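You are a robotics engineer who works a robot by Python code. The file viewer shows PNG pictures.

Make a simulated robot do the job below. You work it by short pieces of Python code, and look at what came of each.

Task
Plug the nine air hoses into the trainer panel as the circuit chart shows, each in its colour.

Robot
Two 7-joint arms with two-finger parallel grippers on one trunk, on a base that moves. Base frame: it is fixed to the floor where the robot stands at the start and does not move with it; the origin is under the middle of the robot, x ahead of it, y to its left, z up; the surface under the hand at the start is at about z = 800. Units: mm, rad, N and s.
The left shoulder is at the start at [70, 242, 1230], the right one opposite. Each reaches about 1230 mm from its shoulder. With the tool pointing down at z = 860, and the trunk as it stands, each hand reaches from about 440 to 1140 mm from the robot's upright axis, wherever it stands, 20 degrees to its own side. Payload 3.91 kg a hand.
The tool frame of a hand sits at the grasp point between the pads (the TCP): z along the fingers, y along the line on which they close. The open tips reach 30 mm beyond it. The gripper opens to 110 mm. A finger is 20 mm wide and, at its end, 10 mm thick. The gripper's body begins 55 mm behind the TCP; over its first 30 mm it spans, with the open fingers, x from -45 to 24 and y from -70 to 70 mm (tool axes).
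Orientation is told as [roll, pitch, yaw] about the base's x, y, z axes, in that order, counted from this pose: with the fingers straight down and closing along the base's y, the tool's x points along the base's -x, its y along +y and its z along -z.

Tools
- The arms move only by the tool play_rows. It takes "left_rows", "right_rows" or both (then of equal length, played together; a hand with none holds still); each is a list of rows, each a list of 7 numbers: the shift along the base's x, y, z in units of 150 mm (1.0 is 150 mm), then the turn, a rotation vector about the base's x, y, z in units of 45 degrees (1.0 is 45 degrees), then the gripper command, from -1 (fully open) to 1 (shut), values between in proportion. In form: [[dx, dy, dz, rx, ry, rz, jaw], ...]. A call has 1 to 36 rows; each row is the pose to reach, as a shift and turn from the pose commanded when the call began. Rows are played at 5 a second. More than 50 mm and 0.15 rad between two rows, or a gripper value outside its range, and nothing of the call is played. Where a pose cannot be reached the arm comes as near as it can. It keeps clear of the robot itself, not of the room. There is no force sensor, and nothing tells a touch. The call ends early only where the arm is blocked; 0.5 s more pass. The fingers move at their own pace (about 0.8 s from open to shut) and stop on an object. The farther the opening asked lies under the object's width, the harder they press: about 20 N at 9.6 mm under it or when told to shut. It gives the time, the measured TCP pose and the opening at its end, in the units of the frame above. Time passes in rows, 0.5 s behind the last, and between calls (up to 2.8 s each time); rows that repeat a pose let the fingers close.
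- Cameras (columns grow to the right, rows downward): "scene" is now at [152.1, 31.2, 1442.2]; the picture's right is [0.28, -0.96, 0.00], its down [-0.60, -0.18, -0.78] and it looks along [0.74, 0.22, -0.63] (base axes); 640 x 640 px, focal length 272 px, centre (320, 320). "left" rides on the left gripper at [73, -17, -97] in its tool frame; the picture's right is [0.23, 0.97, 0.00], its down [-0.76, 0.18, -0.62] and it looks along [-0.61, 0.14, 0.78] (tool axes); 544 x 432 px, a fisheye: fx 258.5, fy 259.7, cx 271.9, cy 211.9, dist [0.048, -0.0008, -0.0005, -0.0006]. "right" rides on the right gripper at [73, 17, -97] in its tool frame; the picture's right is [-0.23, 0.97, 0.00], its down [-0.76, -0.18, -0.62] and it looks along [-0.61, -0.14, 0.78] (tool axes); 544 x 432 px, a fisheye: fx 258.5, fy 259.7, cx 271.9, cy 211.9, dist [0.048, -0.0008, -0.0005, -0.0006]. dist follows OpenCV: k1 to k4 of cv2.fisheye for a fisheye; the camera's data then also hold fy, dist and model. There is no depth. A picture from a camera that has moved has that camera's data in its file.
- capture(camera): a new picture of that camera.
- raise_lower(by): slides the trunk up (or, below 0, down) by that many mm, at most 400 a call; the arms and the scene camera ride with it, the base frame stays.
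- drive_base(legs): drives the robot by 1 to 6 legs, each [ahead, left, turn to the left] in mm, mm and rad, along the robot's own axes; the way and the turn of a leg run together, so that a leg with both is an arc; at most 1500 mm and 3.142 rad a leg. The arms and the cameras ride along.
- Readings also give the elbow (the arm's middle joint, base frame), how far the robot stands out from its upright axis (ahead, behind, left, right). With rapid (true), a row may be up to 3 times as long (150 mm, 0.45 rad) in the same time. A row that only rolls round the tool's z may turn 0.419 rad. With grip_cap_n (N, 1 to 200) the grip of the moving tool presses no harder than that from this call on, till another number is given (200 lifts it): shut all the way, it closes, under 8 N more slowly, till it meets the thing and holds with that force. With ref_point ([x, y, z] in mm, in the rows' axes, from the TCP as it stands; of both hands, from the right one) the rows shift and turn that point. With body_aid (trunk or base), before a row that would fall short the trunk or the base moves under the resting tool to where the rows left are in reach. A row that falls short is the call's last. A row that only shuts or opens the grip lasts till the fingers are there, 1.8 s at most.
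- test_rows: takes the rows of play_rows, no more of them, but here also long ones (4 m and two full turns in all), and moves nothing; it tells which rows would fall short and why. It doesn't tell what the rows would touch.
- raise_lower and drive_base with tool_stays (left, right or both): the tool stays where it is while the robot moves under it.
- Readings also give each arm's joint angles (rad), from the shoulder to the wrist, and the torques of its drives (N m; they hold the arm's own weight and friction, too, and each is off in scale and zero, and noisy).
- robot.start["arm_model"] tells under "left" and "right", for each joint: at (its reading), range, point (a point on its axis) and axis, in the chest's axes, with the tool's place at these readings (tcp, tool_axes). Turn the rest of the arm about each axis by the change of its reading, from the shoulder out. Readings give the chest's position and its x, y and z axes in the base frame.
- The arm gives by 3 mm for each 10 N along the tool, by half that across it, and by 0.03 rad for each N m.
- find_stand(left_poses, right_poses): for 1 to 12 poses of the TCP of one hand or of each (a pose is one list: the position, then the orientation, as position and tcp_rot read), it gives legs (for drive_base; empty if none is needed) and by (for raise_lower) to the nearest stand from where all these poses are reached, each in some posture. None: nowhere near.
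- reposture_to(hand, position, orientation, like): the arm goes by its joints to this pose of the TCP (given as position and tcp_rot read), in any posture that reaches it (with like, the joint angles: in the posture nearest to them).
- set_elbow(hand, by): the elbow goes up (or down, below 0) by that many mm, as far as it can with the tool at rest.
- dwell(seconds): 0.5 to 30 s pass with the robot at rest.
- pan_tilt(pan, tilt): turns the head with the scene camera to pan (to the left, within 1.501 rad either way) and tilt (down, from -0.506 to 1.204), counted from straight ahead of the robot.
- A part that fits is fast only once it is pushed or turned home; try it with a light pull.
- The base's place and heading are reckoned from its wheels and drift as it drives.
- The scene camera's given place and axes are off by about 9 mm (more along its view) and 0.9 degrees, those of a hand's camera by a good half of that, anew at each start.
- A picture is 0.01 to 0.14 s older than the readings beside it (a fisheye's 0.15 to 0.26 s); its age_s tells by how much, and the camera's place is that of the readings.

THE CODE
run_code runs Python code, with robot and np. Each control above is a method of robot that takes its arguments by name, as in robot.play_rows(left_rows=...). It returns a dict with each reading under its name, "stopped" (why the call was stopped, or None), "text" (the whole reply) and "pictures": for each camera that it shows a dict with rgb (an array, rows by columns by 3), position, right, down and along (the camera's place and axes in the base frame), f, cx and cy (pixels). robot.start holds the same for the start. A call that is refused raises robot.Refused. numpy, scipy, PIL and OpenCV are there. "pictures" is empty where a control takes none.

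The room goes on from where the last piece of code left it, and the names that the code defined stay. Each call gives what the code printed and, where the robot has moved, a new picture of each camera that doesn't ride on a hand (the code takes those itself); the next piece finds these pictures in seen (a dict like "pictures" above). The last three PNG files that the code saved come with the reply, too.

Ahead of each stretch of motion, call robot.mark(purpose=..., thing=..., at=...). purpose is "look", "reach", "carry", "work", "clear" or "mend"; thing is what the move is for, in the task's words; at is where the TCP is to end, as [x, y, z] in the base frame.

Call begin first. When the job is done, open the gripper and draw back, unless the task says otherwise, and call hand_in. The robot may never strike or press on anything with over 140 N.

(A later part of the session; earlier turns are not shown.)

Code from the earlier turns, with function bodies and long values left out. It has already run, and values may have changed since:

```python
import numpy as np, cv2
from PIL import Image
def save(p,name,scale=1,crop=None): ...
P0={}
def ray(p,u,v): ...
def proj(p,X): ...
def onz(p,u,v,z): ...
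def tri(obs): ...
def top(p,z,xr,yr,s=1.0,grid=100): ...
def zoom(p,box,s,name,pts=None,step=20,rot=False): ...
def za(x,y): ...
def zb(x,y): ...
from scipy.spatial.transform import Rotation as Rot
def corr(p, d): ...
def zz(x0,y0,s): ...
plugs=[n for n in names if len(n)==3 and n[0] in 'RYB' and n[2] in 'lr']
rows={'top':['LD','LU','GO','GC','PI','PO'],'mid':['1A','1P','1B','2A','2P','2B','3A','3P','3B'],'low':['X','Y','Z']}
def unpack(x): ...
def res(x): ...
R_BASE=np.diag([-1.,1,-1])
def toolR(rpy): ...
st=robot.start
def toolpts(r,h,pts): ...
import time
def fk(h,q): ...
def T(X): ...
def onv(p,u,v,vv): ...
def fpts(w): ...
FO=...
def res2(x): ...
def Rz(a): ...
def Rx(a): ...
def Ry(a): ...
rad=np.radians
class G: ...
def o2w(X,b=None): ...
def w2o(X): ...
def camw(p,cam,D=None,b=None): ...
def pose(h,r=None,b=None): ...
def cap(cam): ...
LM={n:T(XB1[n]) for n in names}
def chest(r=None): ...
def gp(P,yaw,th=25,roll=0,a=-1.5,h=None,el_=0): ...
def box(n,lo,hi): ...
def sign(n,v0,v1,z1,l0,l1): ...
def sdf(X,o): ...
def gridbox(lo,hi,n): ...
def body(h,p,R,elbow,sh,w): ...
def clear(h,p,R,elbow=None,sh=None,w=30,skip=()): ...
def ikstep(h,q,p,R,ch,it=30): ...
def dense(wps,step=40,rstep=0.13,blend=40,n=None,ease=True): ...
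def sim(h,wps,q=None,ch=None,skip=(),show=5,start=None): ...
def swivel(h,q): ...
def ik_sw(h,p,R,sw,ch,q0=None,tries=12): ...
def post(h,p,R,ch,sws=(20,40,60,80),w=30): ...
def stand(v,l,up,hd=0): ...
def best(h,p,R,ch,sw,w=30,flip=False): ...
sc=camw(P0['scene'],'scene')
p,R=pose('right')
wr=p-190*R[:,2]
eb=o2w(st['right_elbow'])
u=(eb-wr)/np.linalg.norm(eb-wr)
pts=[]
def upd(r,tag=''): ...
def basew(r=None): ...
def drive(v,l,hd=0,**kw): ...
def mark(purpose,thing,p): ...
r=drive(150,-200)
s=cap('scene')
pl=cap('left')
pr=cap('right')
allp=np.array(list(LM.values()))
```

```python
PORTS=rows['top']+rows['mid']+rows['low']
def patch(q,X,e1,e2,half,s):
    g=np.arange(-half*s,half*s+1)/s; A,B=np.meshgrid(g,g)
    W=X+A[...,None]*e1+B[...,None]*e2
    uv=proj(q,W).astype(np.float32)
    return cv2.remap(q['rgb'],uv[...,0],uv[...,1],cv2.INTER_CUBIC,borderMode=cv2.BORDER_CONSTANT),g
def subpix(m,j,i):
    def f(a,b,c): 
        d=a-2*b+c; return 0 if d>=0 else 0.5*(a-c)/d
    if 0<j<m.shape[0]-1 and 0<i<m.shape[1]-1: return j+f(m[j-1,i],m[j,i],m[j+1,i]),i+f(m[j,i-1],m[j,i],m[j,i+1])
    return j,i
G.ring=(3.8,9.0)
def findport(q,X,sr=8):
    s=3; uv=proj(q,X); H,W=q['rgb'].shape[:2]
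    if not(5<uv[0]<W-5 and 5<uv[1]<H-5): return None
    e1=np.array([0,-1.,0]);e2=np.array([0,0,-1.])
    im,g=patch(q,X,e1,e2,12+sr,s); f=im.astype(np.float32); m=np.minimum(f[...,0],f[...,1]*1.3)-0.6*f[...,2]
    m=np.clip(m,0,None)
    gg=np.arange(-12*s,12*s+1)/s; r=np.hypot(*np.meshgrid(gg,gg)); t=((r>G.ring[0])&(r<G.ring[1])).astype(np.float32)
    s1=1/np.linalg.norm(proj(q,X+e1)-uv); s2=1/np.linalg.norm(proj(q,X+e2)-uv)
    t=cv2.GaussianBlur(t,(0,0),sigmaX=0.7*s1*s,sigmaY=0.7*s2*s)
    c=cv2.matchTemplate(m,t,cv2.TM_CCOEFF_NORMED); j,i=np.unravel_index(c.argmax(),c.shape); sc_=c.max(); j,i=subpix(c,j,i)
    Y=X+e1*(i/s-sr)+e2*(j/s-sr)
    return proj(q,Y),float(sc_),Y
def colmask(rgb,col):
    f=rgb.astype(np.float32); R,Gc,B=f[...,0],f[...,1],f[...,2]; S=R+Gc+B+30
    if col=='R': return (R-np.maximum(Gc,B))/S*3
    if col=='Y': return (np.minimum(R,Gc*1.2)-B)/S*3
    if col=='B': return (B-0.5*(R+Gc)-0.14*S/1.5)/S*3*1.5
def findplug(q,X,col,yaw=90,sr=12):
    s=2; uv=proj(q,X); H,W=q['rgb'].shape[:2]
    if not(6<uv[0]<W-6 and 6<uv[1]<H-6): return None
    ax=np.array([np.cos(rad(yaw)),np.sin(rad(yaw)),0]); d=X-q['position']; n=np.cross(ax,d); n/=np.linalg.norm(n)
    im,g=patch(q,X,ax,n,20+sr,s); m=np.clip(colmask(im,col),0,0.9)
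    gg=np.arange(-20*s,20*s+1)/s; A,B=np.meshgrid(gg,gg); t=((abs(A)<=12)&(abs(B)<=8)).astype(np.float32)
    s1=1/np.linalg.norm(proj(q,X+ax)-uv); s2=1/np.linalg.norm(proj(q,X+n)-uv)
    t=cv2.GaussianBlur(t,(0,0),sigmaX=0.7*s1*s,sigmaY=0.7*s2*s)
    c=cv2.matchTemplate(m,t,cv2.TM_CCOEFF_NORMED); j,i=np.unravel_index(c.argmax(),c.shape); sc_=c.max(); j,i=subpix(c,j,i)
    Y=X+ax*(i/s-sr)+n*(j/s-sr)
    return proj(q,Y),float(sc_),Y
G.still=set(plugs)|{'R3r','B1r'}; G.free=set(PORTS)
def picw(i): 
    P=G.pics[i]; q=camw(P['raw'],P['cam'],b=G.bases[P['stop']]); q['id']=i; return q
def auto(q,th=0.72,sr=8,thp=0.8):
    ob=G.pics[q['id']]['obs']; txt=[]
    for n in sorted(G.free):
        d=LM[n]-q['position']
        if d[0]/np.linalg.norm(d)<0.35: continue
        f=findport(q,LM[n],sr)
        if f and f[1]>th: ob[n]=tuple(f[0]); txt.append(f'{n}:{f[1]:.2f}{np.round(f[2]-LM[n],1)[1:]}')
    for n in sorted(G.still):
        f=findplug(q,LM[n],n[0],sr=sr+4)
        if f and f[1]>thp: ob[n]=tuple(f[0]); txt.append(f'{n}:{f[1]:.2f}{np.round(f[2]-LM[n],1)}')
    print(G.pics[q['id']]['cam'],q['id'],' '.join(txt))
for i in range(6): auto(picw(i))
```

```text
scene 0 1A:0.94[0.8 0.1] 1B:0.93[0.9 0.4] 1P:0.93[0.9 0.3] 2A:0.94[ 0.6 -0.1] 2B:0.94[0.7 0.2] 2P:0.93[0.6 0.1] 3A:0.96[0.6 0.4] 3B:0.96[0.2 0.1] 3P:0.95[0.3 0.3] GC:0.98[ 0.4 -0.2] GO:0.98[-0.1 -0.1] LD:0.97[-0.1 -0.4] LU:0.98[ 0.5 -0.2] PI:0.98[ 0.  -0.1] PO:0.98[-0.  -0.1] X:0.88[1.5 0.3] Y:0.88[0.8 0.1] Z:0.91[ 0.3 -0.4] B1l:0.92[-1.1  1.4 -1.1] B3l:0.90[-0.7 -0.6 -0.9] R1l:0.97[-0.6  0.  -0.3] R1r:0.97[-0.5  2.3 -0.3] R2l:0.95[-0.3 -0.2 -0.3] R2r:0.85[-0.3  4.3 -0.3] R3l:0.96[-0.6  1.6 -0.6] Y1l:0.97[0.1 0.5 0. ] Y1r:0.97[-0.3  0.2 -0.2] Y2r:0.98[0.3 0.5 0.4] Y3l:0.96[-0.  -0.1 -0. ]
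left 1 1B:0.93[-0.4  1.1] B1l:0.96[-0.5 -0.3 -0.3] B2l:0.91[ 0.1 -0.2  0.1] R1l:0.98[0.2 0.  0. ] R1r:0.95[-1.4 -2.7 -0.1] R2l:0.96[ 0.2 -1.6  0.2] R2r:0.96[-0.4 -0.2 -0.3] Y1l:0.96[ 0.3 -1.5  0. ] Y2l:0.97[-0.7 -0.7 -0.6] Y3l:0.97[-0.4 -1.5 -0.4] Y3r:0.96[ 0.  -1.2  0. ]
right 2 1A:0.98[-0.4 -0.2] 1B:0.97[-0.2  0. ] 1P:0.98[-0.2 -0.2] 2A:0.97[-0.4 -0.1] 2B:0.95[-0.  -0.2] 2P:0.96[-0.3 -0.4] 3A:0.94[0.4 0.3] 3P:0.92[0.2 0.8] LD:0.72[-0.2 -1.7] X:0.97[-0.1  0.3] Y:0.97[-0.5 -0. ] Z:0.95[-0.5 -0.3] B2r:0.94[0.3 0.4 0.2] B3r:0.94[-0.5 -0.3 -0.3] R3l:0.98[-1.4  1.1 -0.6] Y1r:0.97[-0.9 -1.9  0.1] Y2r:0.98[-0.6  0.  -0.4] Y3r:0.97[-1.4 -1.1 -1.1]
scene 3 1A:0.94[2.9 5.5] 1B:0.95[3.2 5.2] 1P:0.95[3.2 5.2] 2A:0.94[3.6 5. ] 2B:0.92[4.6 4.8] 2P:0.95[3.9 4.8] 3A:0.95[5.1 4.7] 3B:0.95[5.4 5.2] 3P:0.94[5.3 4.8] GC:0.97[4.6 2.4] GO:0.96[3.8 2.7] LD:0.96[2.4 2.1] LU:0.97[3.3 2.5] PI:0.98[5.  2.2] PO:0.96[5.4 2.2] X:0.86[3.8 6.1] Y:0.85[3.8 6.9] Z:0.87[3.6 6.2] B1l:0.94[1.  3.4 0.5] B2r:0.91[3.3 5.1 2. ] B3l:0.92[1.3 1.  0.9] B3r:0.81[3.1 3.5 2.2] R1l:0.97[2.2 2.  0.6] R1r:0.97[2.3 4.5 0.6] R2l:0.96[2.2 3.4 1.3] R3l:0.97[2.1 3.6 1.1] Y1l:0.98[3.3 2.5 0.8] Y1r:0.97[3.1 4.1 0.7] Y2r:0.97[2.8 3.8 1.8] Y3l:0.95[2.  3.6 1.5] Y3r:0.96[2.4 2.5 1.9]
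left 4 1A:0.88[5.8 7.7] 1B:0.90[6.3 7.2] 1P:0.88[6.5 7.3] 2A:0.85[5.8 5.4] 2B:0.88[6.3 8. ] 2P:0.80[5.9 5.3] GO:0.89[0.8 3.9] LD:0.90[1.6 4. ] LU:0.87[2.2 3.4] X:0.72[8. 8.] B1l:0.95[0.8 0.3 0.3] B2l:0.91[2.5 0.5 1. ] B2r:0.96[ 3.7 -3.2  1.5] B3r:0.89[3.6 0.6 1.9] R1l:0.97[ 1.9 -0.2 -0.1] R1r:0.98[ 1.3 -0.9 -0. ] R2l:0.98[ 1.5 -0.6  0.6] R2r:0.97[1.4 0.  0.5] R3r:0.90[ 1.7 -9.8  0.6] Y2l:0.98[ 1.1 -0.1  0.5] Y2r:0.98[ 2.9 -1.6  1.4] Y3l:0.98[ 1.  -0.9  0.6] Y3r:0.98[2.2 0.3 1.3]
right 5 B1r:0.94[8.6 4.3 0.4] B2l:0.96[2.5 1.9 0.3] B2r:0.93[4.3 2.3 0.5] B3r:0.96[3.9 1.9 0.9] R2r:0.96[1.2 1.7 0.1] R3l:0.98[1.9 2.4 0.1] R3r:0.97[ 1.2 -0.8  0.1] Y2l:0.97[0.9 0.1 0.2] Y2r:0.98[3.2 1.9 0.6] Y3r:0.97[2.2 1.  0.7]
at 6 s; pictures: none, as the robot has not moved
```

```python
from scipy.sparse import lil_matrix
G.pics[0]['obs'].pop('R2r',None); G.pics[4]['obs'].pop('R3r',None)
a=zz(280,315,5); G.pics[3]['obs'].update({'pegTL':a(377,524),'pegTR':a(1057,706),'pegBL':a(316,874),'pegBR':a(949,1076),'airTR':a(51,359)})
a=zz(100,0,3.5); G.pics[5]['obs'].update({'pegTL':a(756,39),'pegTR':a(191,196),'pegBR':a(243,40)})
G.fobs=[(1 if h=='left' else 2,f,uv) for h in FO for f,uv in FO[h]]
G.pe={}   # per-picture pose noise
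G.pan=np.array([923.,0,0]); G.fin=np.zeros(2)
def BA(verbose=True,fixstops=(0,)):
    ids=[i for i,P in enumerate(G.pics) if P['obs']]
    nm=sorted({n for i in ids for n in G.pics[i]['obs']}); stops=sorted({G.pics[i]['stop'] for i in ids}-set(fixstops)); cams=['scene','left','right']
    ix={}; x0=[]
    def add(k,v): ix[k]=slice(len(x0),len(x0)+len(v)); x0.extend(v)
    sc6=np.array([1,1,1,.002,.002,.002]); sc3=np.array([1,1,.002])
    for c in cams: add(c,G.D[c]/sc6)
    for s_ in stops: add(('b',s_),G.bases[s_]/sc3)
    for i in ids: add(('p',i),G.pe.get(i,np.zeros(6))/sc6)
    for n in nm: add(n,LM[n])
    add('g',[G.zt,811.7]+[np.mean([LM[n][2] for n in rows[k]]) for k in('top','mid','low')]+list(G.pan)); add('fin',G.fin)
    x0=np.array(x0,float); blocks=[]
    def picres(i):
        P=G.pics[i]; ns=list(P['obs']); uv=np.array([P['obs'][n] for n in ns]); sg=np.array([0.3 if n in PORTS else 0.4 if n in plugs+['R3r','B1r'] else 0.7 for n in ns])[:,None]
        def f(x):
            b=x[ix[('b',P['stop'])]]*sc3 if P['stop'] in stops else G.bases[P['stop']]
            q=camw(P['raw'],P['cam'],D=(x[ix[P['cam']]]+x[ix[('p',i)]])*sc6,b=b)
            return ((proj(q,np.array([x[ix[n]] for n in ns]))-uv)/sg).ravel()
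        return f,[P['cam'],('p',i)]+([('b',P['stop'])] if P['stop'] in stops else []),ns
    J=[]
    for i in ids:
        f,ks,ns=picres(i); blocks.append((f,ks,ns))
        blocks.append((lambda x,i=i:x[ix[('p',i)]]*sc6/[.4,.4,.4,.002,.002,.002],[('p',i)],None))
    for c in cams:
        s=1 if c=='scene' else .6
        blocks.append((lambda x,c=c,s=s:x[ix[c]]*sc6/(np.array([5,5,14,.012,.012,.012])*s),[c],None))
    for s_ in stops: blocks.append((lambda x,s_=s_:(x[ix[('b',s_)]]*sc3-G.bases[0])/[60,60,.05],[('b',s_)],None))
    for i,f,uv in G.fobs:
        P=G.pics[i]
        def ff(x,P=P,f=f,uv=uv):
            hw,dz=x[ix['fin']]; q=corr(P['raw'],x[ix[P['cam']]]*sc6)
            return (proj(q,toolpts(P['rd'],P['cam'],[[np.sign(f[0])*(10+hw),f[1],30+dz]]))[0]-uv)/0.6
        blocks.append((ff,[P['cam'],'fin'],None))
    blocks.append((lambda x:x[ix['fin']]/[.5,.7],['fin'],None))
    blocks.append((lambda x:np.array([(x[ix['g']][0]-800)/8,x[ix['g']][7]/1.0]),['g'],None))
    for n in nm:
        if n in plugs+['R3r','B1r']: blocks.append((lambda x,n=n:np.array([(x[ix[n]][2]-x[ix['g']][0]-8)/.5]),[n,'g'],None))
        elif n in ['corner','pegBL','pegBR','airBL','airBR']: blocks.append((lambda x,n=n:np.array([(x[ix[n]][2]-x[ix['g']][0]-2)/3]),[n,'g'],None))
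        elif n in ['sc1','sc2','sc3','h1','h2','h3','h4']: blocks.append((lambda x,n=n:np.array([(x[ix[n]][2]-x[ix['g']][1])/1.5]),[n,'g'],None))
        elif n in PORTS:
            k=2+[n in rows[k] for k in('top','mid','low')].index(True)
            def fp(x,n=n,k=k):
                X=x[ix[n]];g=x[ix['g']]; return np.array([(X[2]-g[k])/.15,(X[0]-g[5]-g[6]/100*(X[1]+344)-g[7]/100*(X[2]-945))/.15])
            blocks.append((fp,[n,'g'],None))
    for a_,b_ in(('pegTL','pegTR'),('airTL','airTR')): blocks.append((lambda x,a_=a_,b_=b_:np.array([x[ix[a_]][2]-x[ix[b_]][2]]),[a_,b_],None))
    lens=[len(b[0](x0)) for b in blocks]; off=np.r_[0,np.cumsum(lens)]
    def F(x): return np.concatenate([b[0](x) for b in blocks])
    def Jac(x):
        Jm=np.zeros((off[-1],len(x)))
        for (f,ks,ns),o,L in zip(blocks,off,lens):
            r0=f(x)
            for k in ks:
                for j in range(ix[k].start,ix[k].stop):
                    x[j]+=1e-3; Jm[o:o+L,j]=(f(x)-r0)/1e-3; x[j]-=1e-3
            if ns:
                for a_ in range(3):
                    js=np.array([ix[n].start+a_ for n in ns]); x[js]+=1e-3; d=(f(x)-r0)/1e-3; x[js]-=1e-3
                    for m,j in enumerate(js): Jm[o+2*m:o+2*m+2,j]=d[2*m:2*m+2]
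        return Jm
    x=x0.copy()
    for it in range(8):
        r=F(x); Jm=Jac(x); w=1/np.sqrt(1+(r/3)**2); H=(Jm*w[:,None]).T@(Jm*w[:,None])+1e-6*np.eye(len(x))
        dx=-np.linalg.solve(H,(Jm*w[:,None]).T@(r*w)); x+=dx
        if np.abs(dx).max()<0.02: break
    r=F(x); cov=np.linalg.inv(H)
    for c in cams: G.D[c]=x[ix[c]]*sc6
    for s_ in stops: G.bases[s_]=x[ix[('b',s_)]]*sc3
    if G.stop in stops: G.base=G.bases[G.stop].copy()
    for i in ids: G.pe[i]=x[ix[('p',i)]]*sc6
    for n in nm: LM[n]=x[ix[n]].copy()
    g=x[ix['g']]; G.zt=g[0]; G.pan=g[5:8].copy(); G.fin=x[ix['fin']].copy()
    if verbose:
        print('rms',round(np.sqrt(np.mean(r**2)),2),'g',np.round(g,2),'sd',np.round(np.sqrt(np.diag(cov)[ix['g']]),2),'fin',np.round(G.fin,1),'base',np.round(G.base-G.bases[0],4))
        for c in cams: print(' ',c,np.round(G.D[c][:3],1),np.round(np.degrees(G.D[c][3:]),2),'sd',np.round(np.sqrt(np.diag(cov)[ix[c]])[:3],1))
        bad=[]
        for (f,ks,ns),o,L in zip(blocks,off,lens):
            if ns:
                for m,n in enumerate(ns):
                    if np.linalg.norm(r[o+2*m:o+2*m+2])>4: bad.append((ks[1][1],n,np.round(r[o+2*m:o+2*m+2],1)))
        print('  outliers',bad)
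t0=time.time(); BA(); print(time.time()-t0)
for n in sorted(LM):
    if n[0] not in 'hs': print(n,np.round(LM[n],1),end='; ')
```

```text
rms 0.37 g [7.98810e+02 8.11870e+02 1.03688e+03 9.42320e+02 8.52650e+02 9.23900e+02
 3.10000e-01 5.50000e-01] sd [1.33 2.34 1.38 1.47 1.78 1.39 0.25 0.54] fin [-0.7 -0.1] base [-2.4807e+00 -8.9660e-01 -1.4000e-03]
  scene [ 3.9 -2.9  6.5] [-0.54  0.98  0.16] sd [1.3 1.8 1.1]
  left [ 0.2 -4.2 18. ] [0.11 0.49 0.34] sd [0.3 0.6 0.7]
  right [-2.   2.  -1.2] [-0.25  0.24  0.07] sd [0.4 0.6 0.7]
  outliers []
0.3128054141998291
1A [924.7 -96.2 942.3]; 1B [ 924.4 -192.1  942.3]; 1P [ 924.5 -144.   942.3]; 2A [ 924.  -296.   942.3]; 2B [ 923.7 -392.2  942.3]; 2P [ 923.9 -344.1  942.3]; 3A [ 923.4 -496.5  942.3]; 3B [ 923.1 -592.8  942.3]; 3P [ 923.3 -544.7  942.3]; B1l [798.5 878.2 806.8]; B1r [805.4 222.3 806.8]; B2l [857.1 375.3 806.8]; B2r [ 853.3 -282.9  806.9]; B3l [944.9 864.5 806.8]; B3r [939.3 208.4 806.8]; GC [ 924.3 -379.2 1036.9]; GO [ 924.5 -309.2 1036.9]; LD [ 925.1 -108.9 1036.9]; LU [ 924.9 -178.9 1036.9]; PI [ 923.9 -509.6 1036.9]; PO [ 923.7 -579.8 1036.9]; R1l [552.5 369.3 806.7]; R1r [549.5 -69.5 806.9]; R2l [842.9 959.5 806.8]; R2r [844.7 523.7 806.8]; R3l [792.7  27.3 806.8]; R3r [ 791.  -412.   806.8]; X [ 923.5 -296.5  852.7]; Y [ 923.4 -344.3  852.7]; Y1l [522.6 133.9 806.8]; Y1r [ 518.8 -526.2  806.8]; Y2l [896.6 536.  806.8]; Y2r [ 897.9 -121.   806.9]; Y3l [ 988.6 1094.5  806.8]; Y3r [985.7 439.5 806.8]; Z [ 923.2 -392.2  852.6]; airBL [585.4 390.9 802. ]; airBR [585.8  31.4 800.8]; airTL [ 735.1  392.  1061.6]; airTR [ 735.4   31.9 1062.1]; corner [ 484.2 -682.9  797.2]; pegBL [ 618.2 -158.3  801.6]; pegBR [ 615.8 -499.7  802. ]; pegTL [ 729.  -157.4  991.9]; pegTR [ 727.5 -500.1  992. ];
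at 6 s; pictures: none, as the robot has not moved
```

```python
OBS=[box('table',[484,-684,760],[1020,2200,799]),box('wall',[1020,-2000,0],[1200,3000,3000]),box('plate',[954,-648,800],[1020,-33,1128]),
 box('supply',[923,-418,838],[957,-268,902]),box('pegs',[545,815,800],[775,1120,875]),box('board',[528,484,800],[780,778,812])]
for l0 in (-144,-344,-544): OBS+=[box('valve',[923,l0-76,928],[957,l0+76,992]),box('top',[923,l0-76,1022],[957,l0+76,1086]),box('gadget',[927,l0-20,1086],[957,l0+20,1135])]
OBS+=sign('PEG',617,728,992,-500,-157)+sign('AIR',585,735,1062,31,392)
_body=body
def body(h,p,R,elbow,sh,w):
    out=_body(h,p,R,elbow,sh,w)
    if 'forearm' in out: out['forearm']=(out['forearm'][0],np.linspace(46,66,22))
    return out
def simj(h,q1,q0=None,ch=None,w=None,n=30):
    q0=np.array(G.last[h+'_joint angles']) if q0 is None else q0; c,C=chest() if ch is None else ch; worst={}; tr=[]
    for i,t in enumerate(np.linspace(0,1,n)):
        p,R,P,A=fk(h,q0+(q1-q0)*t); tr.append(c+C@p)
        for k,d in clear(h,c+C@p,C@R,c+C@P[3],c+C@P[1],w or G.jaw[h]).items():
            if d<worst.get(k,(1e9,))[0]: worst[k]=(d,i)
    print('joint path',np.round(tr[::max(1,n//5)]).tolist(),', '.join(f'{k[0]}/{k[1]} {d:.0f}@{i}' for k,(d,i) in sorted(worst.items(),key=lambda x:x[1][0])[:4]))
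def rpy(R): return Rot.from_matrix(Rz(-G.base[2])@R@R_BASE.T).as_euler('xyz')
def repost(h,p,R,q):
    r=upd(robot.reposture_to(hand=h,position=[float(x) for x in w2o(p)],orientation=[float(x) for x in rpy(R)],like=[float(x) for x in q]),'repost'); show(h,(p,R)); return r
def show(h,tgt=None):
    p,R=pose(h); q=G.last[h+'_joint angles']
    s=f"{h} t={G.last['t']} p={np.round(p,1)} w={G.last[h+'_gripper_width']} q={np.round(q,2)} sw={swivel(h,q):.0f} elbow={np.round(o2w(G.last[h+'_elbow']))} trunk={G.last['chest position'][2]}"
    if tgt is not None: s+=f" err={np.round(p-tgt[0],1)} {np.round(np.degrees(Rot.from_matrix(R@tgt[1].T).as_rotvec()),2)}"
    print(s)
B=LM['B2r']; hov=gp(B+[-15,0,330],-90)
qh=ik_sw('right',*hov,35,chest(),np.array([1.4,.3,-2.1,1.4,-1.8,1.0,-.3]),tries=1)[0]; print(np.round(qh,2))
simj('right',qh)
sim('right',[(*gp(B+[-15,0,100],-90),36),(*gp(B,-90),36)],q=qh,start=(*hov,110),show=8);
```

```text
[ 1.91  0.33 -2.25  1.88 -1.48  1.38 -0.15]
joint path [[821.0, -272.0, 1459.0], [817.0, -219.0, 1398.0], [814.0, -191.0, 1331.0], [815.0, -191.0, 1263.0], [824.0, -222.0, 1202.0]] finger/gadget 41@29, finger/top 49@29, finger/plate 51@29, housing/plate 83@29
right q [ 1.45  0.17 -2.39  1.48 -1.72  1.16 -0.13] elbow [ 757. -506. 1379.] err 0.3 | finger/table 1@16/17, wrist/valve 8@16/17, wrist/top 9@16/17, housing/supply 10@16/17, housing/valve 10@16/17, housing/top 24@11/17, wrist/gadget 26@12/17, finger/top 26@2/17
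at 6 s; pictures: none, as the robot has not moved
```

```python
mark('reach','blue air hose',gp(B,-90)[0])
r=repost('right',*hov,qh)
pr=cap('right'); auto(pr); s=cap('scene')
zoom(pr,(0,0,544,432),2.5,'a.png',proj(pr,np.array(list(LM.values()))));
zoom(s,(280,200,640,540),4,'b.png');
```

```text
right t=9.2 p=[ 841.  -267.3 1159.4] w=109.9 q=[ 1.89  0.35 -2.22  1.89 -1.49  1.4  -0.15] sw=33 elbow=[ 721. -596. 1616.] trunk=1468.7 err=[ 2.7  1.4 -2.4] [0.13 0.36 0.19]
right 6 R3r:0.97[ 0.3  0.  -0. ] Y1r:0.97[ 0.4  1.5 -0.3]
at 9 s; pictures: scene, a.png, b.png
```

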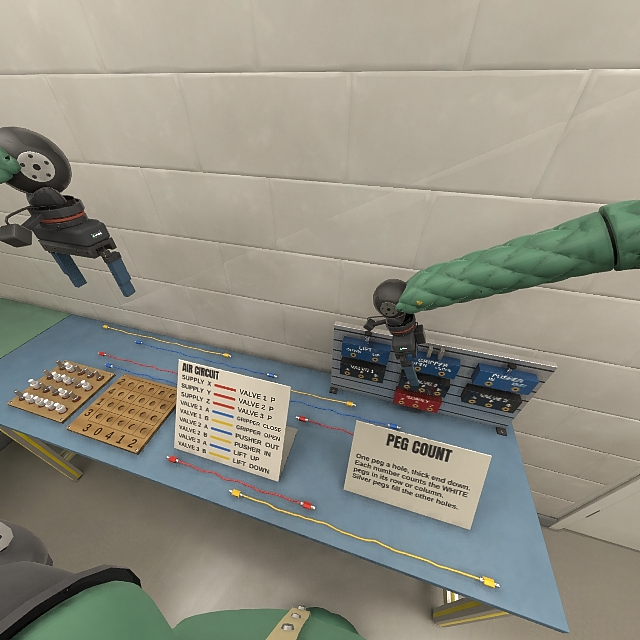

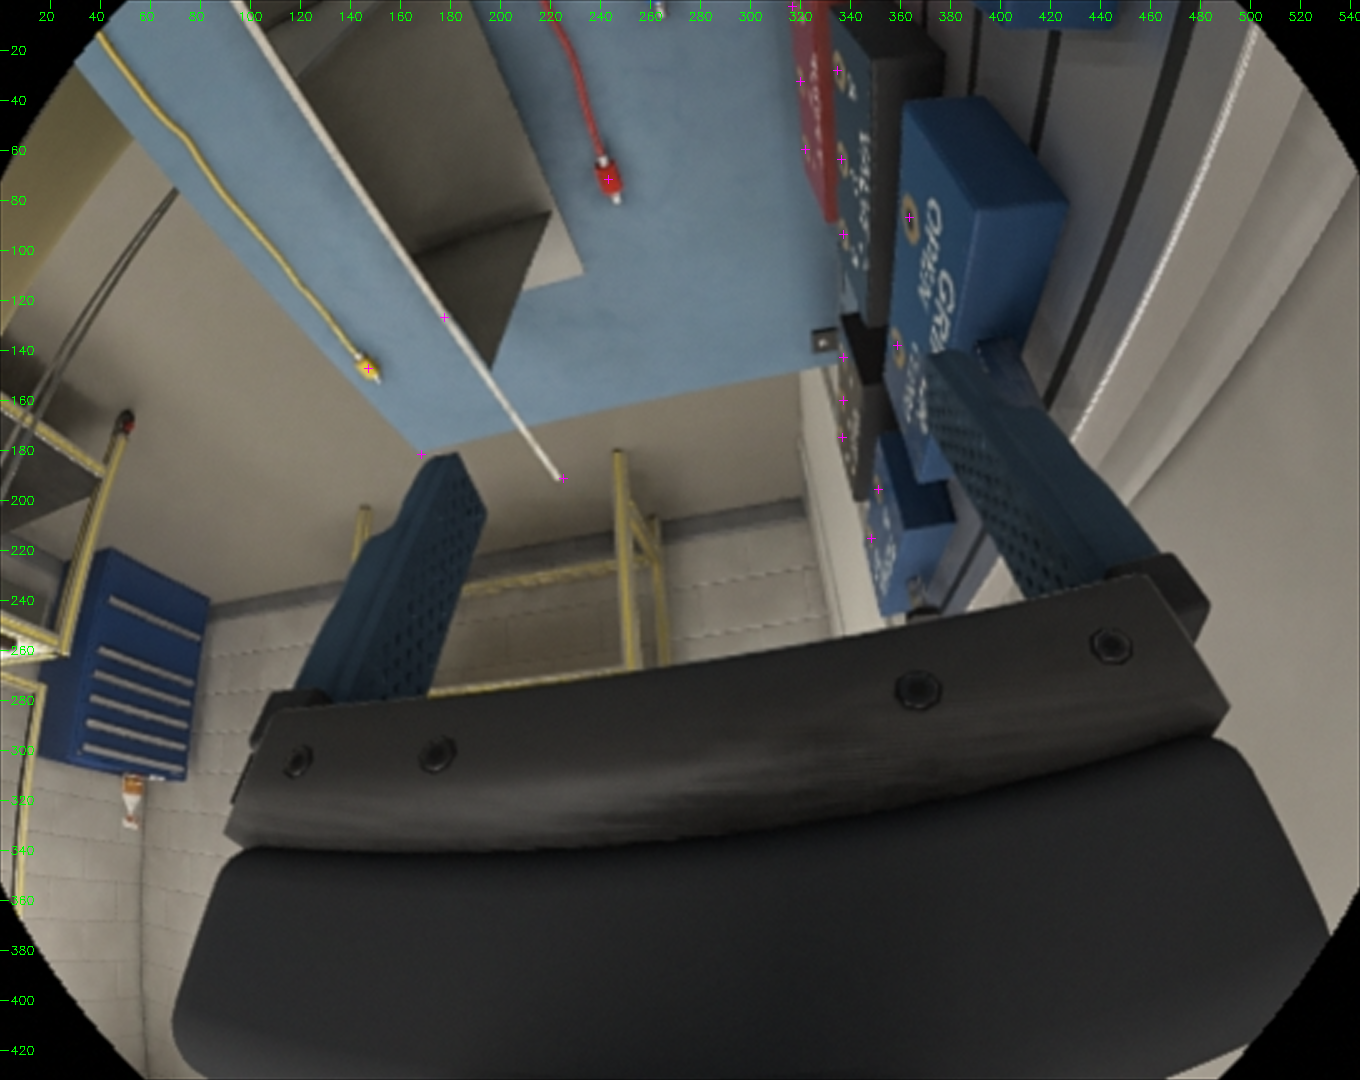

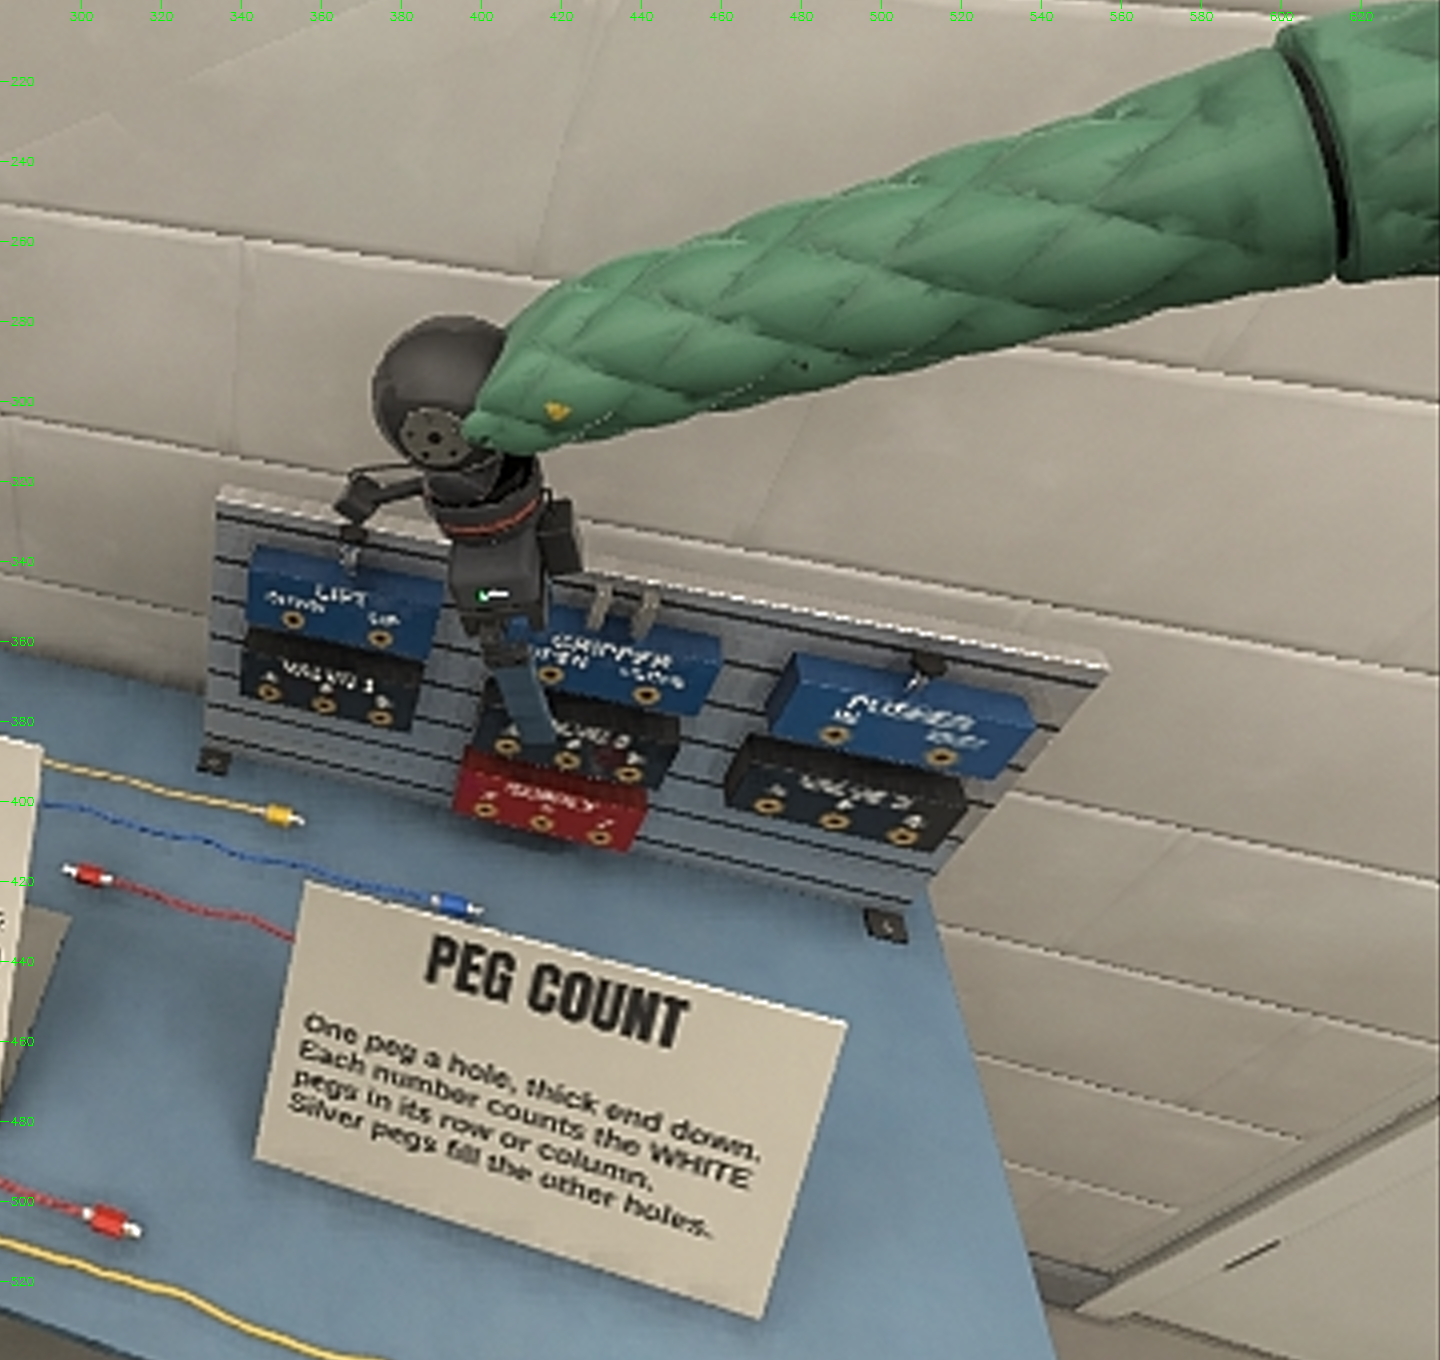

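```python
def jawcmd(w): return float(np.clip(1-2*w/110.,-1,1))
G.cmd={}
def mkrows(h,path,s):
    Ro=Rz(-G.base[2]); out=[]
    for p,R,w in path:
        out.append([float(x) for x in np.r_[Ro@(p-s[0])/150,Ro@Rot.from_matrix(R@s[1].T).as_rotvec()/(np.pi/4),jawcmd(w)]])
    return out
def go(h,wps,ref=None,hold=0,step=40,rstep=0.13,quiet=False,test=True,**kw):
    """rows are laid from the measured pose (or from ref)"""
    s=pose(h) if ref is None else ref
    path=dense([(*s,G.jaw[h])]+wps,step=step,rstep=rstep); path+=[path[-1]]*hold
    rws=mkrows(h,path,s); assert len(rws)<=36,len(rws)
    if test:
        t=robot.test_rows(**{h+'_rows':rws})
        if 'every row is in reach' not in t['text']: print('TEST:',t['text']); raise Exception('not in reach')
    r=upd(robot.play_rows(**{h+'_rows':rws},**kw),'go'); G.jaw[h]=wps[-1][2]; G.cmd[h]=(wps[-1][0],wps[-1][1])
    if not quiet: show(h,wps[-1])
    return r
r=go('right',[(*gp(B+[-15,0,200],-90),44),(*gp(B+[-10,0,45],-90),44)])
print(r['text']); print(r['pictures'].keys())
pr=cap('right'); auto(pr)
zoom(pr,(0,0,544,432),2.5,'a.png',proj(pr,np.array(list(LM.values()))));
```

```text
right t=12.3 p=[ 840.3 -270.9  878.5] w=44.1 q=[ 1.43  0.31 -2.21  1.61 -1.85  1.33 -0.11] sw=25 elbow=[ 741. -571. 1370.] trunk=1467.4 err=[-3.  -2.2  1.7] [-0.04 -0.36 -0.16]
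t: 12.3
left_position: [553.0, 485.7, 1411.8]
left_tcp_rot: [-0.001, -0.001, 0.201]
left_gripper_width: 110.2
left_joint angles: [0.466, 1.977, -0.389, 2.224, 1.92, -1.433, 0.463]
left_joint torques: [12.43, 40.6, 21.42, -7.71, 0.28, 0.18, 0.23]
left_elbow: [51.6, 572.5, 1661.6]
right_position: [879.3, -100.2, 878.5]
right_tcp_rot: [0.007, -0.437, -1.38]
right_gripper_width: 44.1
right_joint angles: [1.429, 0.307, -2.211, 1.611, -1.85, 1.332, -0.108]
right_joint torques: [52.13, 0.79, 11.87, 3.39, 0.17, 1.23, -0.62]
right_elbow: [840.1, -414.4, 1370.2]
right joints allow a turn about the tool's z of: [3.665, -2.793]
trunk travel left (down, up): [-914.0, 26.0]
robot x, y, heading: [190.0, -162.2, 0.2]
stands out: [744.0, 270.0, 846.0, 466.0]
chest position: [200.3, -152.9, 1467.4]
chest axes: [[0.9801, 0.1982, -0.0074], [-0.1982, 0.9801, -0.0037], [0.0065, 0.0051, 1.0]]
head pan, tilt: [0.288, 0.675]
dict_keys([])
right 8 X:0.90[0.5 2.4] B2r:0.88[ 1.1 -4.5 -0. ] R3r:0.84[-0.6 -5.7  0.3]
at 12 s; pictures: scene, a.png
```

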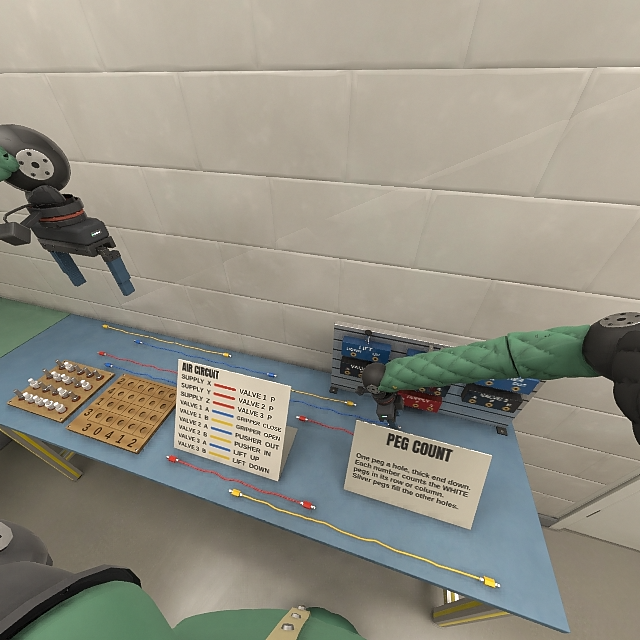

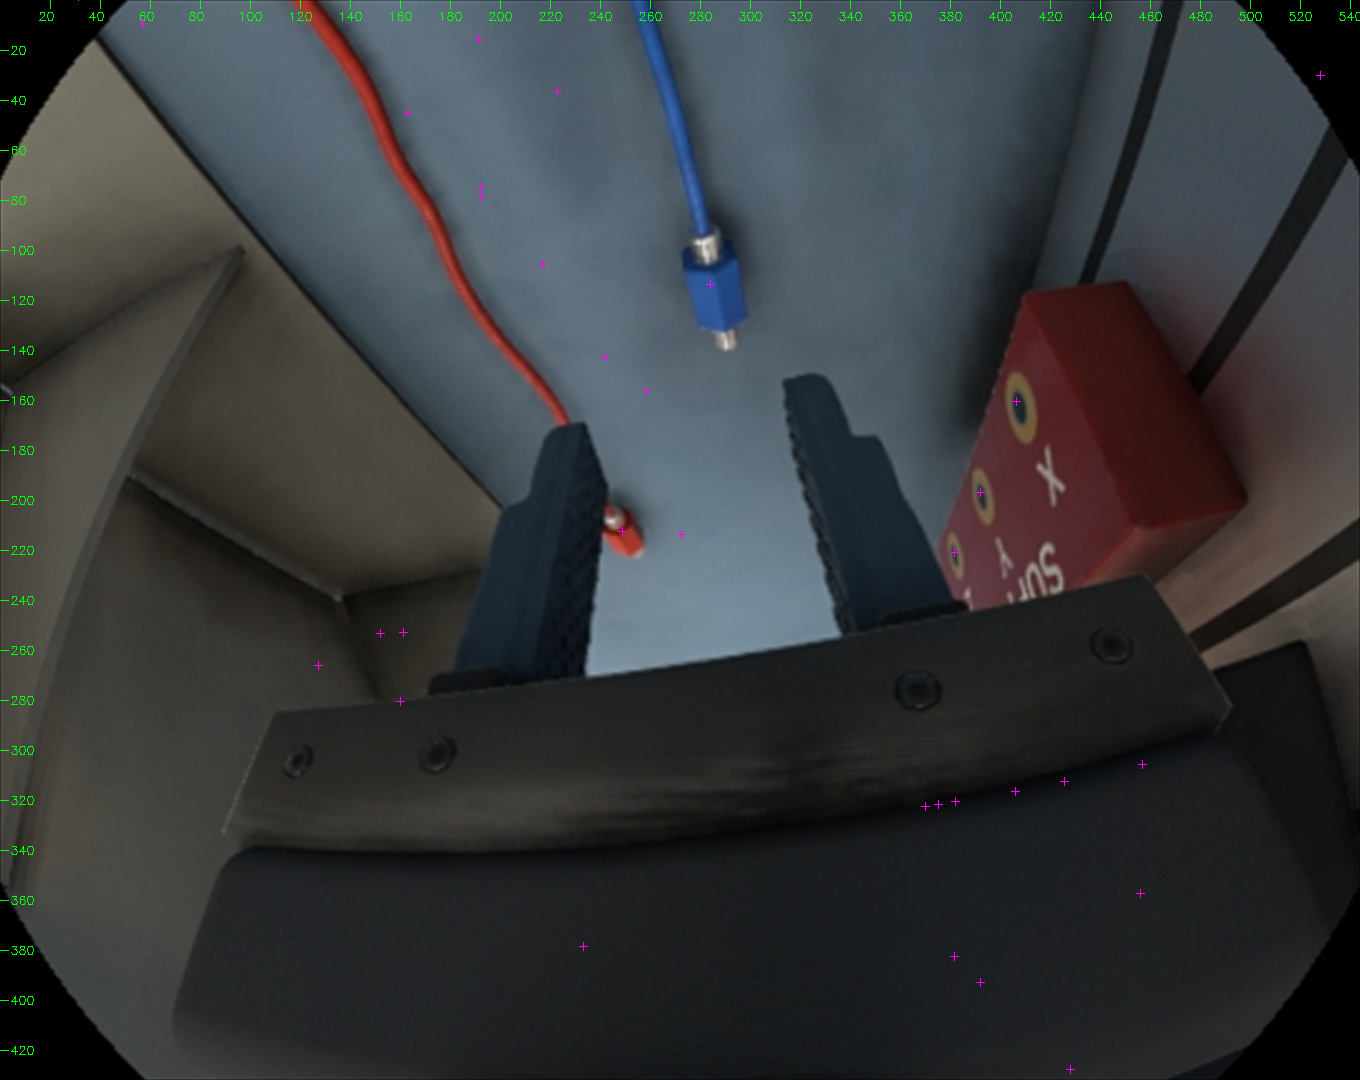

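```python
# exact commanded pose, kept in the odometry frame
rr=[x for t,x in G.log if t=='repost'][-1]; m=pose('right',rr); tg=G.cmd['right']
G.cmdo={}
def setcmd(h,p,R): G.cmdo[h]=(w2o(p),Rz(-G.base[2])@R)
def getcmd(h):
    if h in G.cmdo: return o2w(G.cmdo[h][0]),Rz(G.base[2])@G.cmdo[h][1]
    return pose(h)
setcmd('right',hov[0]+tg[0]-m[0],tg[1]@m[1].T@hov[1]); show('right',getcmd('right'))
def go(h,wps,hold=0,step=40,rstep=0.13,quiet=False,test=True,**kw):
    s=getcmd(h)
    path=dense([(*s,G.jaw[h])]+wps,step=step,rstep=rstep); path+=[path[-1]]*hold
    rws=mkrows(h,path,s); assert len(rws)<=36,len(rws)
    if test:
        t=robot.test_rows(**{h+'_rows':rws})
        if 'every row is in reach' not in t['text']: print('TEST:',t['text']); raise Exception('not in reach')
    r=upd(robot.play_rows(**{h+'_rows':rws},**kw),'go'); G.jaw[h]=wps[-1][2]; setcmd(h,*wps[-1][:2])
    if r.get('stopped'): G.cmdo.pop(h); print(r['text'])
    if not quiet: show(h,wps[-1])
    return r
_repost=repost
def repost(h,p,R,q):
    r=_repost(h,p,R,q); setcmd(h,p,R); return r
G.pics[8]['obs']={}
G.pl=dict(L=24.,Rc=9.2,nl=13.,nr=4.,fl=8.,fr=4.5)
def plugwire(c,Rg,spin=0):
    d=G.pl; segs=[]; an=rad(spin)+np.arange(7)*np.pi/3
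    hx=lambda x:np.stack([np.full(7,x),d['Rc']*np.cos(an),d['Rc']*np.sin(an)],1)
    a,b=hx(-d['L']/2),hx(d['L']/2); segs+=[a,b]+[np.stack([a[i],b[i]]) for i in range(6)]
    t=np.linspace(0,2*np.pi,25); ci=lambda x,r:np.stack([np.full(25,x),r*np.cos(t),r*np.sin(t)],1)
    segs+=[ci(d['L']/2+d['nl'],d['nr']),ci(-d['L']/2-d['fl'],d['fr']),ci(-d['L']/2,d['fr'])]
    return [c+s@Rg.T for s in segs]
def portwire(X,rs=(4.5,9)):
    t=np.linspace(0,2*np.pi,37); return [X+np.stack([0*t,r*np.cos(t),r*np.sin(t)],1) for r in rs]
def view(q,center,half,s,wires=(),gam=0.75,col=(0,255,0)):
    u,v=np.round(center).astype(int); bx=(u-half,v-half,u+half,v+half)
    im=np.clip(255*(q['rgb']/255.)**gam,0,255).astype(np.uint8); o=zoom(im,bx,s,None,step=10 if half<45 else 20)
    for w in wires:
        uv=(proj(q,w)-bx[:2])*s+(s-1)/2
        cv2.polylines(o,[np.round(uv*16).astype(np.int32)],False,col,1,cv2.LINE_AA,4)
    return o
def out(name,*ims): Image.fromarray(np.hstack(ims)).save(name)
c=proj(pr,B)
out('a.png',view(pr,c,35,11),view(pr,c,35,11,plugwire(B,Rz(rad(-90)))))
c=proj(pr,LM['X'])
out('b.png',view(pr,c+[-10,25],60,6),view(pr,c+[-10,25],60,6,portwire(LM['X'])+portwire(LM['Y'])+portwire(LM['Z'])))
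```

```text
right t=12.3 p=[ 840.3 -270.9  878.5] w=44.1 q=[ 1.43  0.31 -2.21  1.61 -1.85  1.33 -0.11] sw=25 elbow=[ 741. -571. 1370.] trunk=1467.4 err=[-0.3 -0.8 -0.7] [0.09 0.   0.03]
at 12 s; pictures: a.png, b.png
```

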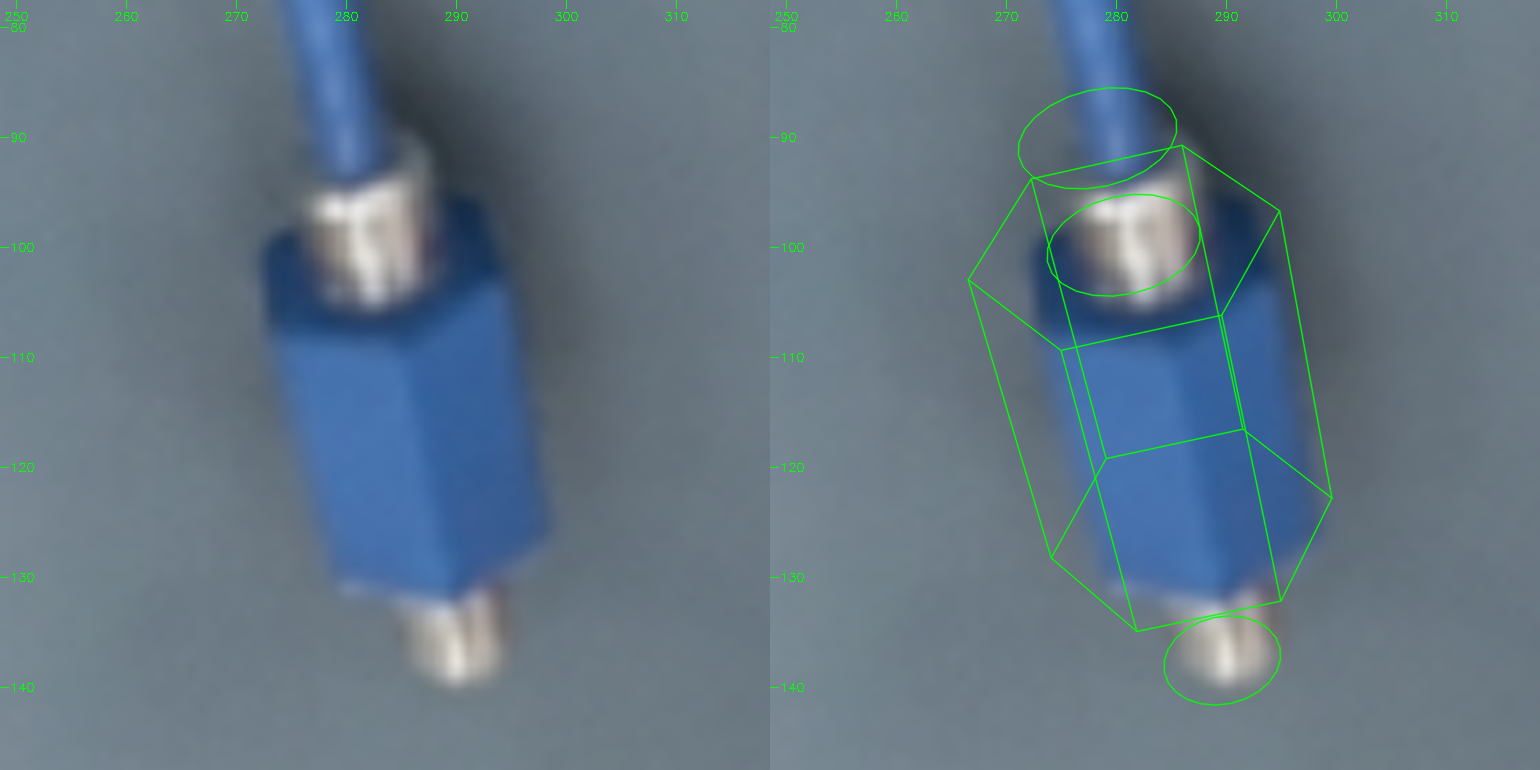

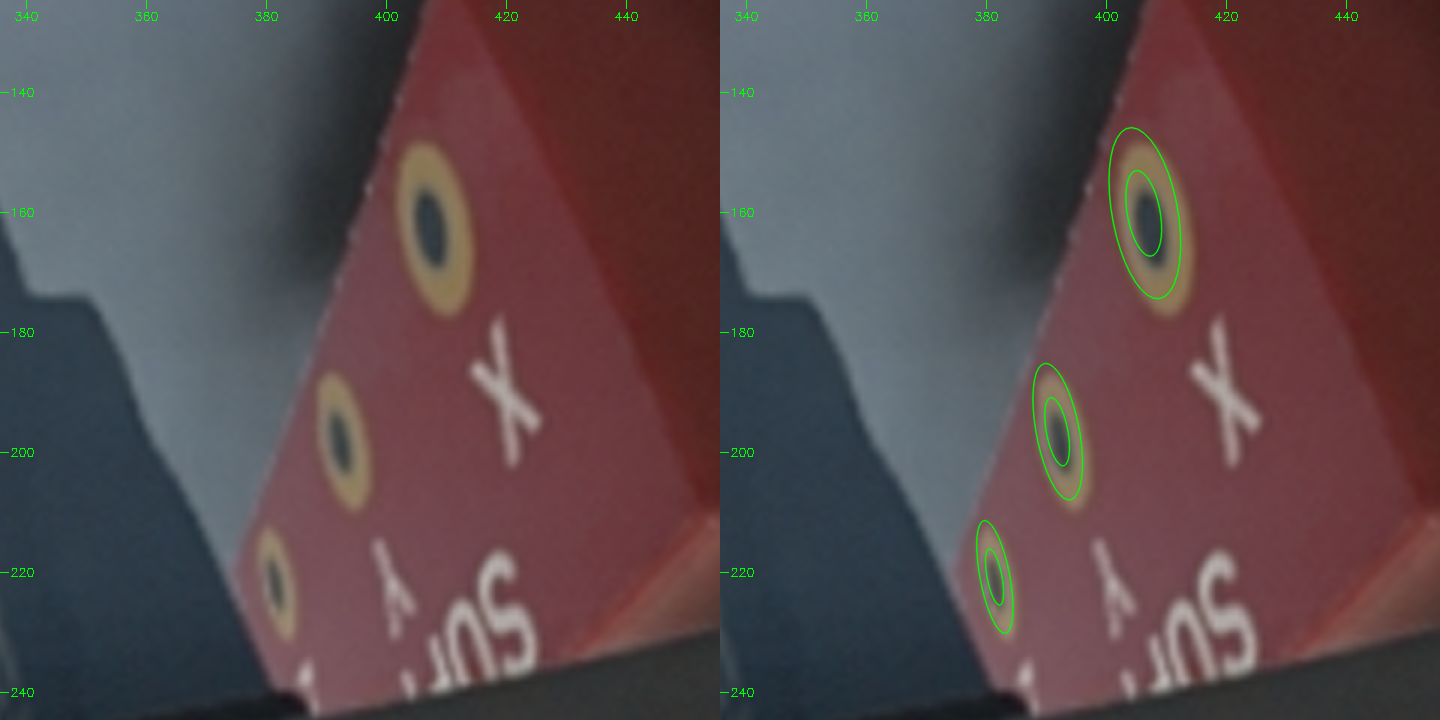

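```python
from scipy.optimize import minimize
G.pl=dict(L=24.,Rc=8.1,nl=13.,nr=3.3,fl=8.,fr=4.5); G.ring=(4.2,9.0)
def hull(q,W,bx,s):
    uv=(proj(q,W)-bx[:2])*s+(s-1)/2
    return cv2.convexHull(np.round(uv*16).astype(np.int32))
def plugparts(c,Rg,spin=30,d=None):
    d=d or G.pl; an=rad(spin)+np.arange(6)*np.pi/3; t=np.linspace(0,2*np.pi,20,endpoint=False)
    hx=lambda x:np.stack([np.full(6,x),d['Rc']*np.cos(an),d['Rc']*np.sin(an)],1)
    ci=lambda x,r:np.stack([np.full(20,x),r*np.cos(t),r*np.sin(t)],1); h=d['L']/2
    P=[(2,h+d['nl']/2,np.vstack([ci(h,d['nr']),ci(h+d['nl'],d['nr'])])),(1,0,np.vstack([hx(-h),hx(h)])),(2,-h-d['fl']/2,np.vstack([ci(-h,d['fr']),ci(-h-d['fl'],d['fr'])])),(3,-h-d['fl']-6,np.vstack([ci(-h-d['fl'],2.4),ci(-h-d['fl']-9,2.4)]))]
    return [(k,c+Rg[:,0]*x,c+W@Rg.T) for k,x,W in P]
def rendplug(q,c,Rg,bx,s=4,spin=30,d=None):
    im=np.zeros(((bx[3]-bx[1])*s,(bx[2]-bx[0])*s),np.uint8)
    P=plugparts(c,Rg,spin,d)
    if (q['position']-c)@Rg[:,0]>0: P=P[::-1]
    for k,m,W in P: cv2.fillConvexPoly(im,hull(q,W,np.array(bx),s),int(k),cv2.LINE_8,4)
    sz=(bx[2]-bx[0],bx[3]-bx[1])
    return [cv2.GaussianBlur(cv2.resize(m.astype(np.float32),sz,interpolation=cv2.INTER_AREA),(0,0),0.8) for m in ((im==1)|(im==3),im==2)]
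def chroma(rgb,col):
    f=rgb.astype(np.float32)+4; R,Gc,B_=f[...,0],f[...,1],f[...,2]; S=(R+Gc+B_)/3
    return {'R':(R-Gc)/S,'Y':((R+Gc)/2-B_)/S,'B':(B_-R)/S}[col],S
def fitplug(q,col,f,x0,scale,mask=None,spin=30,dims=False,half=None):
    """f(x)->(centre,Rg[,dims]); fits the drawn plug to the colour and the metal in the picture"""
    c0=f(np.array(x0,float))[0]; uv=proj(q,c0); half=half or int(36*258/np.linalg.norm(c0-q['position']))+4
    H,W=q['rgb'].shape[:2]; bx=[max(0,int(uv[0])-half),max(0,int(uv[1])-half),min(W,int(uv[0])+half),min(H,int(uv[1])+half)]
    rgb=q['rgb'][bx[1]:bx[3],bx[0]:bx[2]]; ch,S=chroma(rgb,col); w=np.ones_like(ch) if mask is None else mask[bx[1]:bx[3],bx[0]:bx[2]].astype(np.float32)
    hi=np.percentile(ch[w>0],96); lo=np.median(ch[w>0]); ch=np.clip((ch-lo)/(hi-lo),-1,0.8)
    f_=rgb.astype(np.float32)+4; me=np.clip((f_[...,0]-f_[...,2])/S,-.45,0.05)
    if col!='B': me=np.where(ch>0.35,-.3,me)
    sel=w>0
    def cost(x):
        o=f(x*scale); a,b=rendplug(q,o[0],o[1],bx,spin=spin,d=o[2] if len(o)>2 else None); A=np.stack([a[sel],b[sel],np.ones(sel.sum())],1); t=0
        for y,wt in((ch,1),(me,0.35)):
            y=y[sel]; k=np.linalg.lstsq(A,y,rcond=None)[0]; t+=wt*np.mean((A@k-y)**2)/y.var()
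        return t
    x=np.array(x0,float)/scale
    for st_ in (2.5,0.7):
        r=minimize(cost,x,method='Nelder-Mead',options=dict(initial_simplex=np.vstack([x,x+st_*np.eye(len(x))]),xatol=.03,fatol=1e-4,maxfev=600)); x=r.x
    return x*scale,r.fun
def tableplug(q,X,col,yaw,mask=None):
    x,c=fitplug(q,col,lambda x:(np.array([x[0],x[1],807.]),Rz(rad(x[2]))),[X[0],X[1],yaw],np.array([1,1,2.]),mask)
    return np.array([x[0],x[1],807.]),x[2],c
def auto(q,th=0.72,sr=8,thp=0.8,minang=0.3):
    ob=G.pics[q['id']]['obs']; txt=[]
    for n in sorted(G.free):
        d=LM[n]-q['position']
        if d[0]/np.linalg.norm(d)<minang: continue
        f=findport(q,LM[n],sr)
        if f and f[1]>th: ob[n]=tuple(f[0]); txt.append(f'{n}:{f[1]:.2f}{np.round(f[2]-LM[n],1)[1:]}')
    for n in sorted(G.still):
        d=LM[n]-q['position']
        if abs(d[1])/np.linalg.norm(d)>0.72 or np.linalg.norm(d)<250: continue
        f=findplug(q,LM[n],n[0],sr=sr+4)
        if f and f[1]>thp: ob[n]=tuple(f[0]); txt.append(f'{n}:{f[1]:.2f}{np.round(f[2]-LM[n],1)}')
    print(G.pics[q['id']]['cam'],q['id'],' '.join(txt))
auto(pr,minang=0.2); 
a=zz(0,0,2.5); G.pics[6]['obs'].update({'pegTR':a(561,479),'corner':a(425,457)})
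G.fobs+=[(8,[10,-22,30],a(585,423)),(8,[10,22,30],a(783,380))]
BA()
pr=picw(8); t0=time.time()
x,c=fitplug(pr,'B',lambda x:(np.array([x[0],x[1],807.]),Rz(rad(x[2])),dict(L=x[3],Rc=x[4],nl=x[5],nr=x[6],fl=x[7],fr=x[8])),[B[0],B[1],-90,24,8.1,13,3.3,8,4.5],np.array([1,1,2,1,.3,1,.3,1,.3]))
print(np.round(x,2),c,time.time()-t0,LM['B2r'])
P,yw,c=tableplug(pr,B,'B',-90); print(P,yw,c)
out('a.png',view(pr,proj(pr,P),35,11),view(pr,proj(pr,P),35,11,plugwire(P,Rz(rad(yw)),30)))
```

```text
right 8 X:0.93[0.5 2.4] Y:0.87[0.5 1.9] Z:0.83[0.2 1.4]
rms 0.62 g [7.99510e+02 8.12310e+02 1.03785e+03 9.43450e+02 8.54070e+02 9.23670e+02
 3.10000e-01 5.20000e-01] sd [1.1  2.27 1.02 0.98 1.   1.03 0.23 0.47] fin [-0.9 -0.1] base [-3.0263e+00 -8.2530e-01 -1.3000e-03]
  scene [ 3.5 -2.7  6.5] [-0.48  1.02  0.14] sd [1.3 1.7 1. ]
  left [ 0.3 -4.3 18. ] [0.05 0.45 0.32] sd [0.3 0.6 0.7]
  right [-2.5  1.5 -1.6] [-0.36  0.3   0.09] sd [0.4 0.5 0.7]
  outliers []
[ 853.7  -282.66  -90.35   21.36    8.31   12.57    3.98    8.31    3.42] 0.390916120079922 1.5256726741790771 [ 853.5098853  -282.97402912  807.63120399]
[ 853.73143418 -282.44465508  807.        ] -90.42883428760145 0.4544284126765371
at 12 s; pictures: a.png
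```

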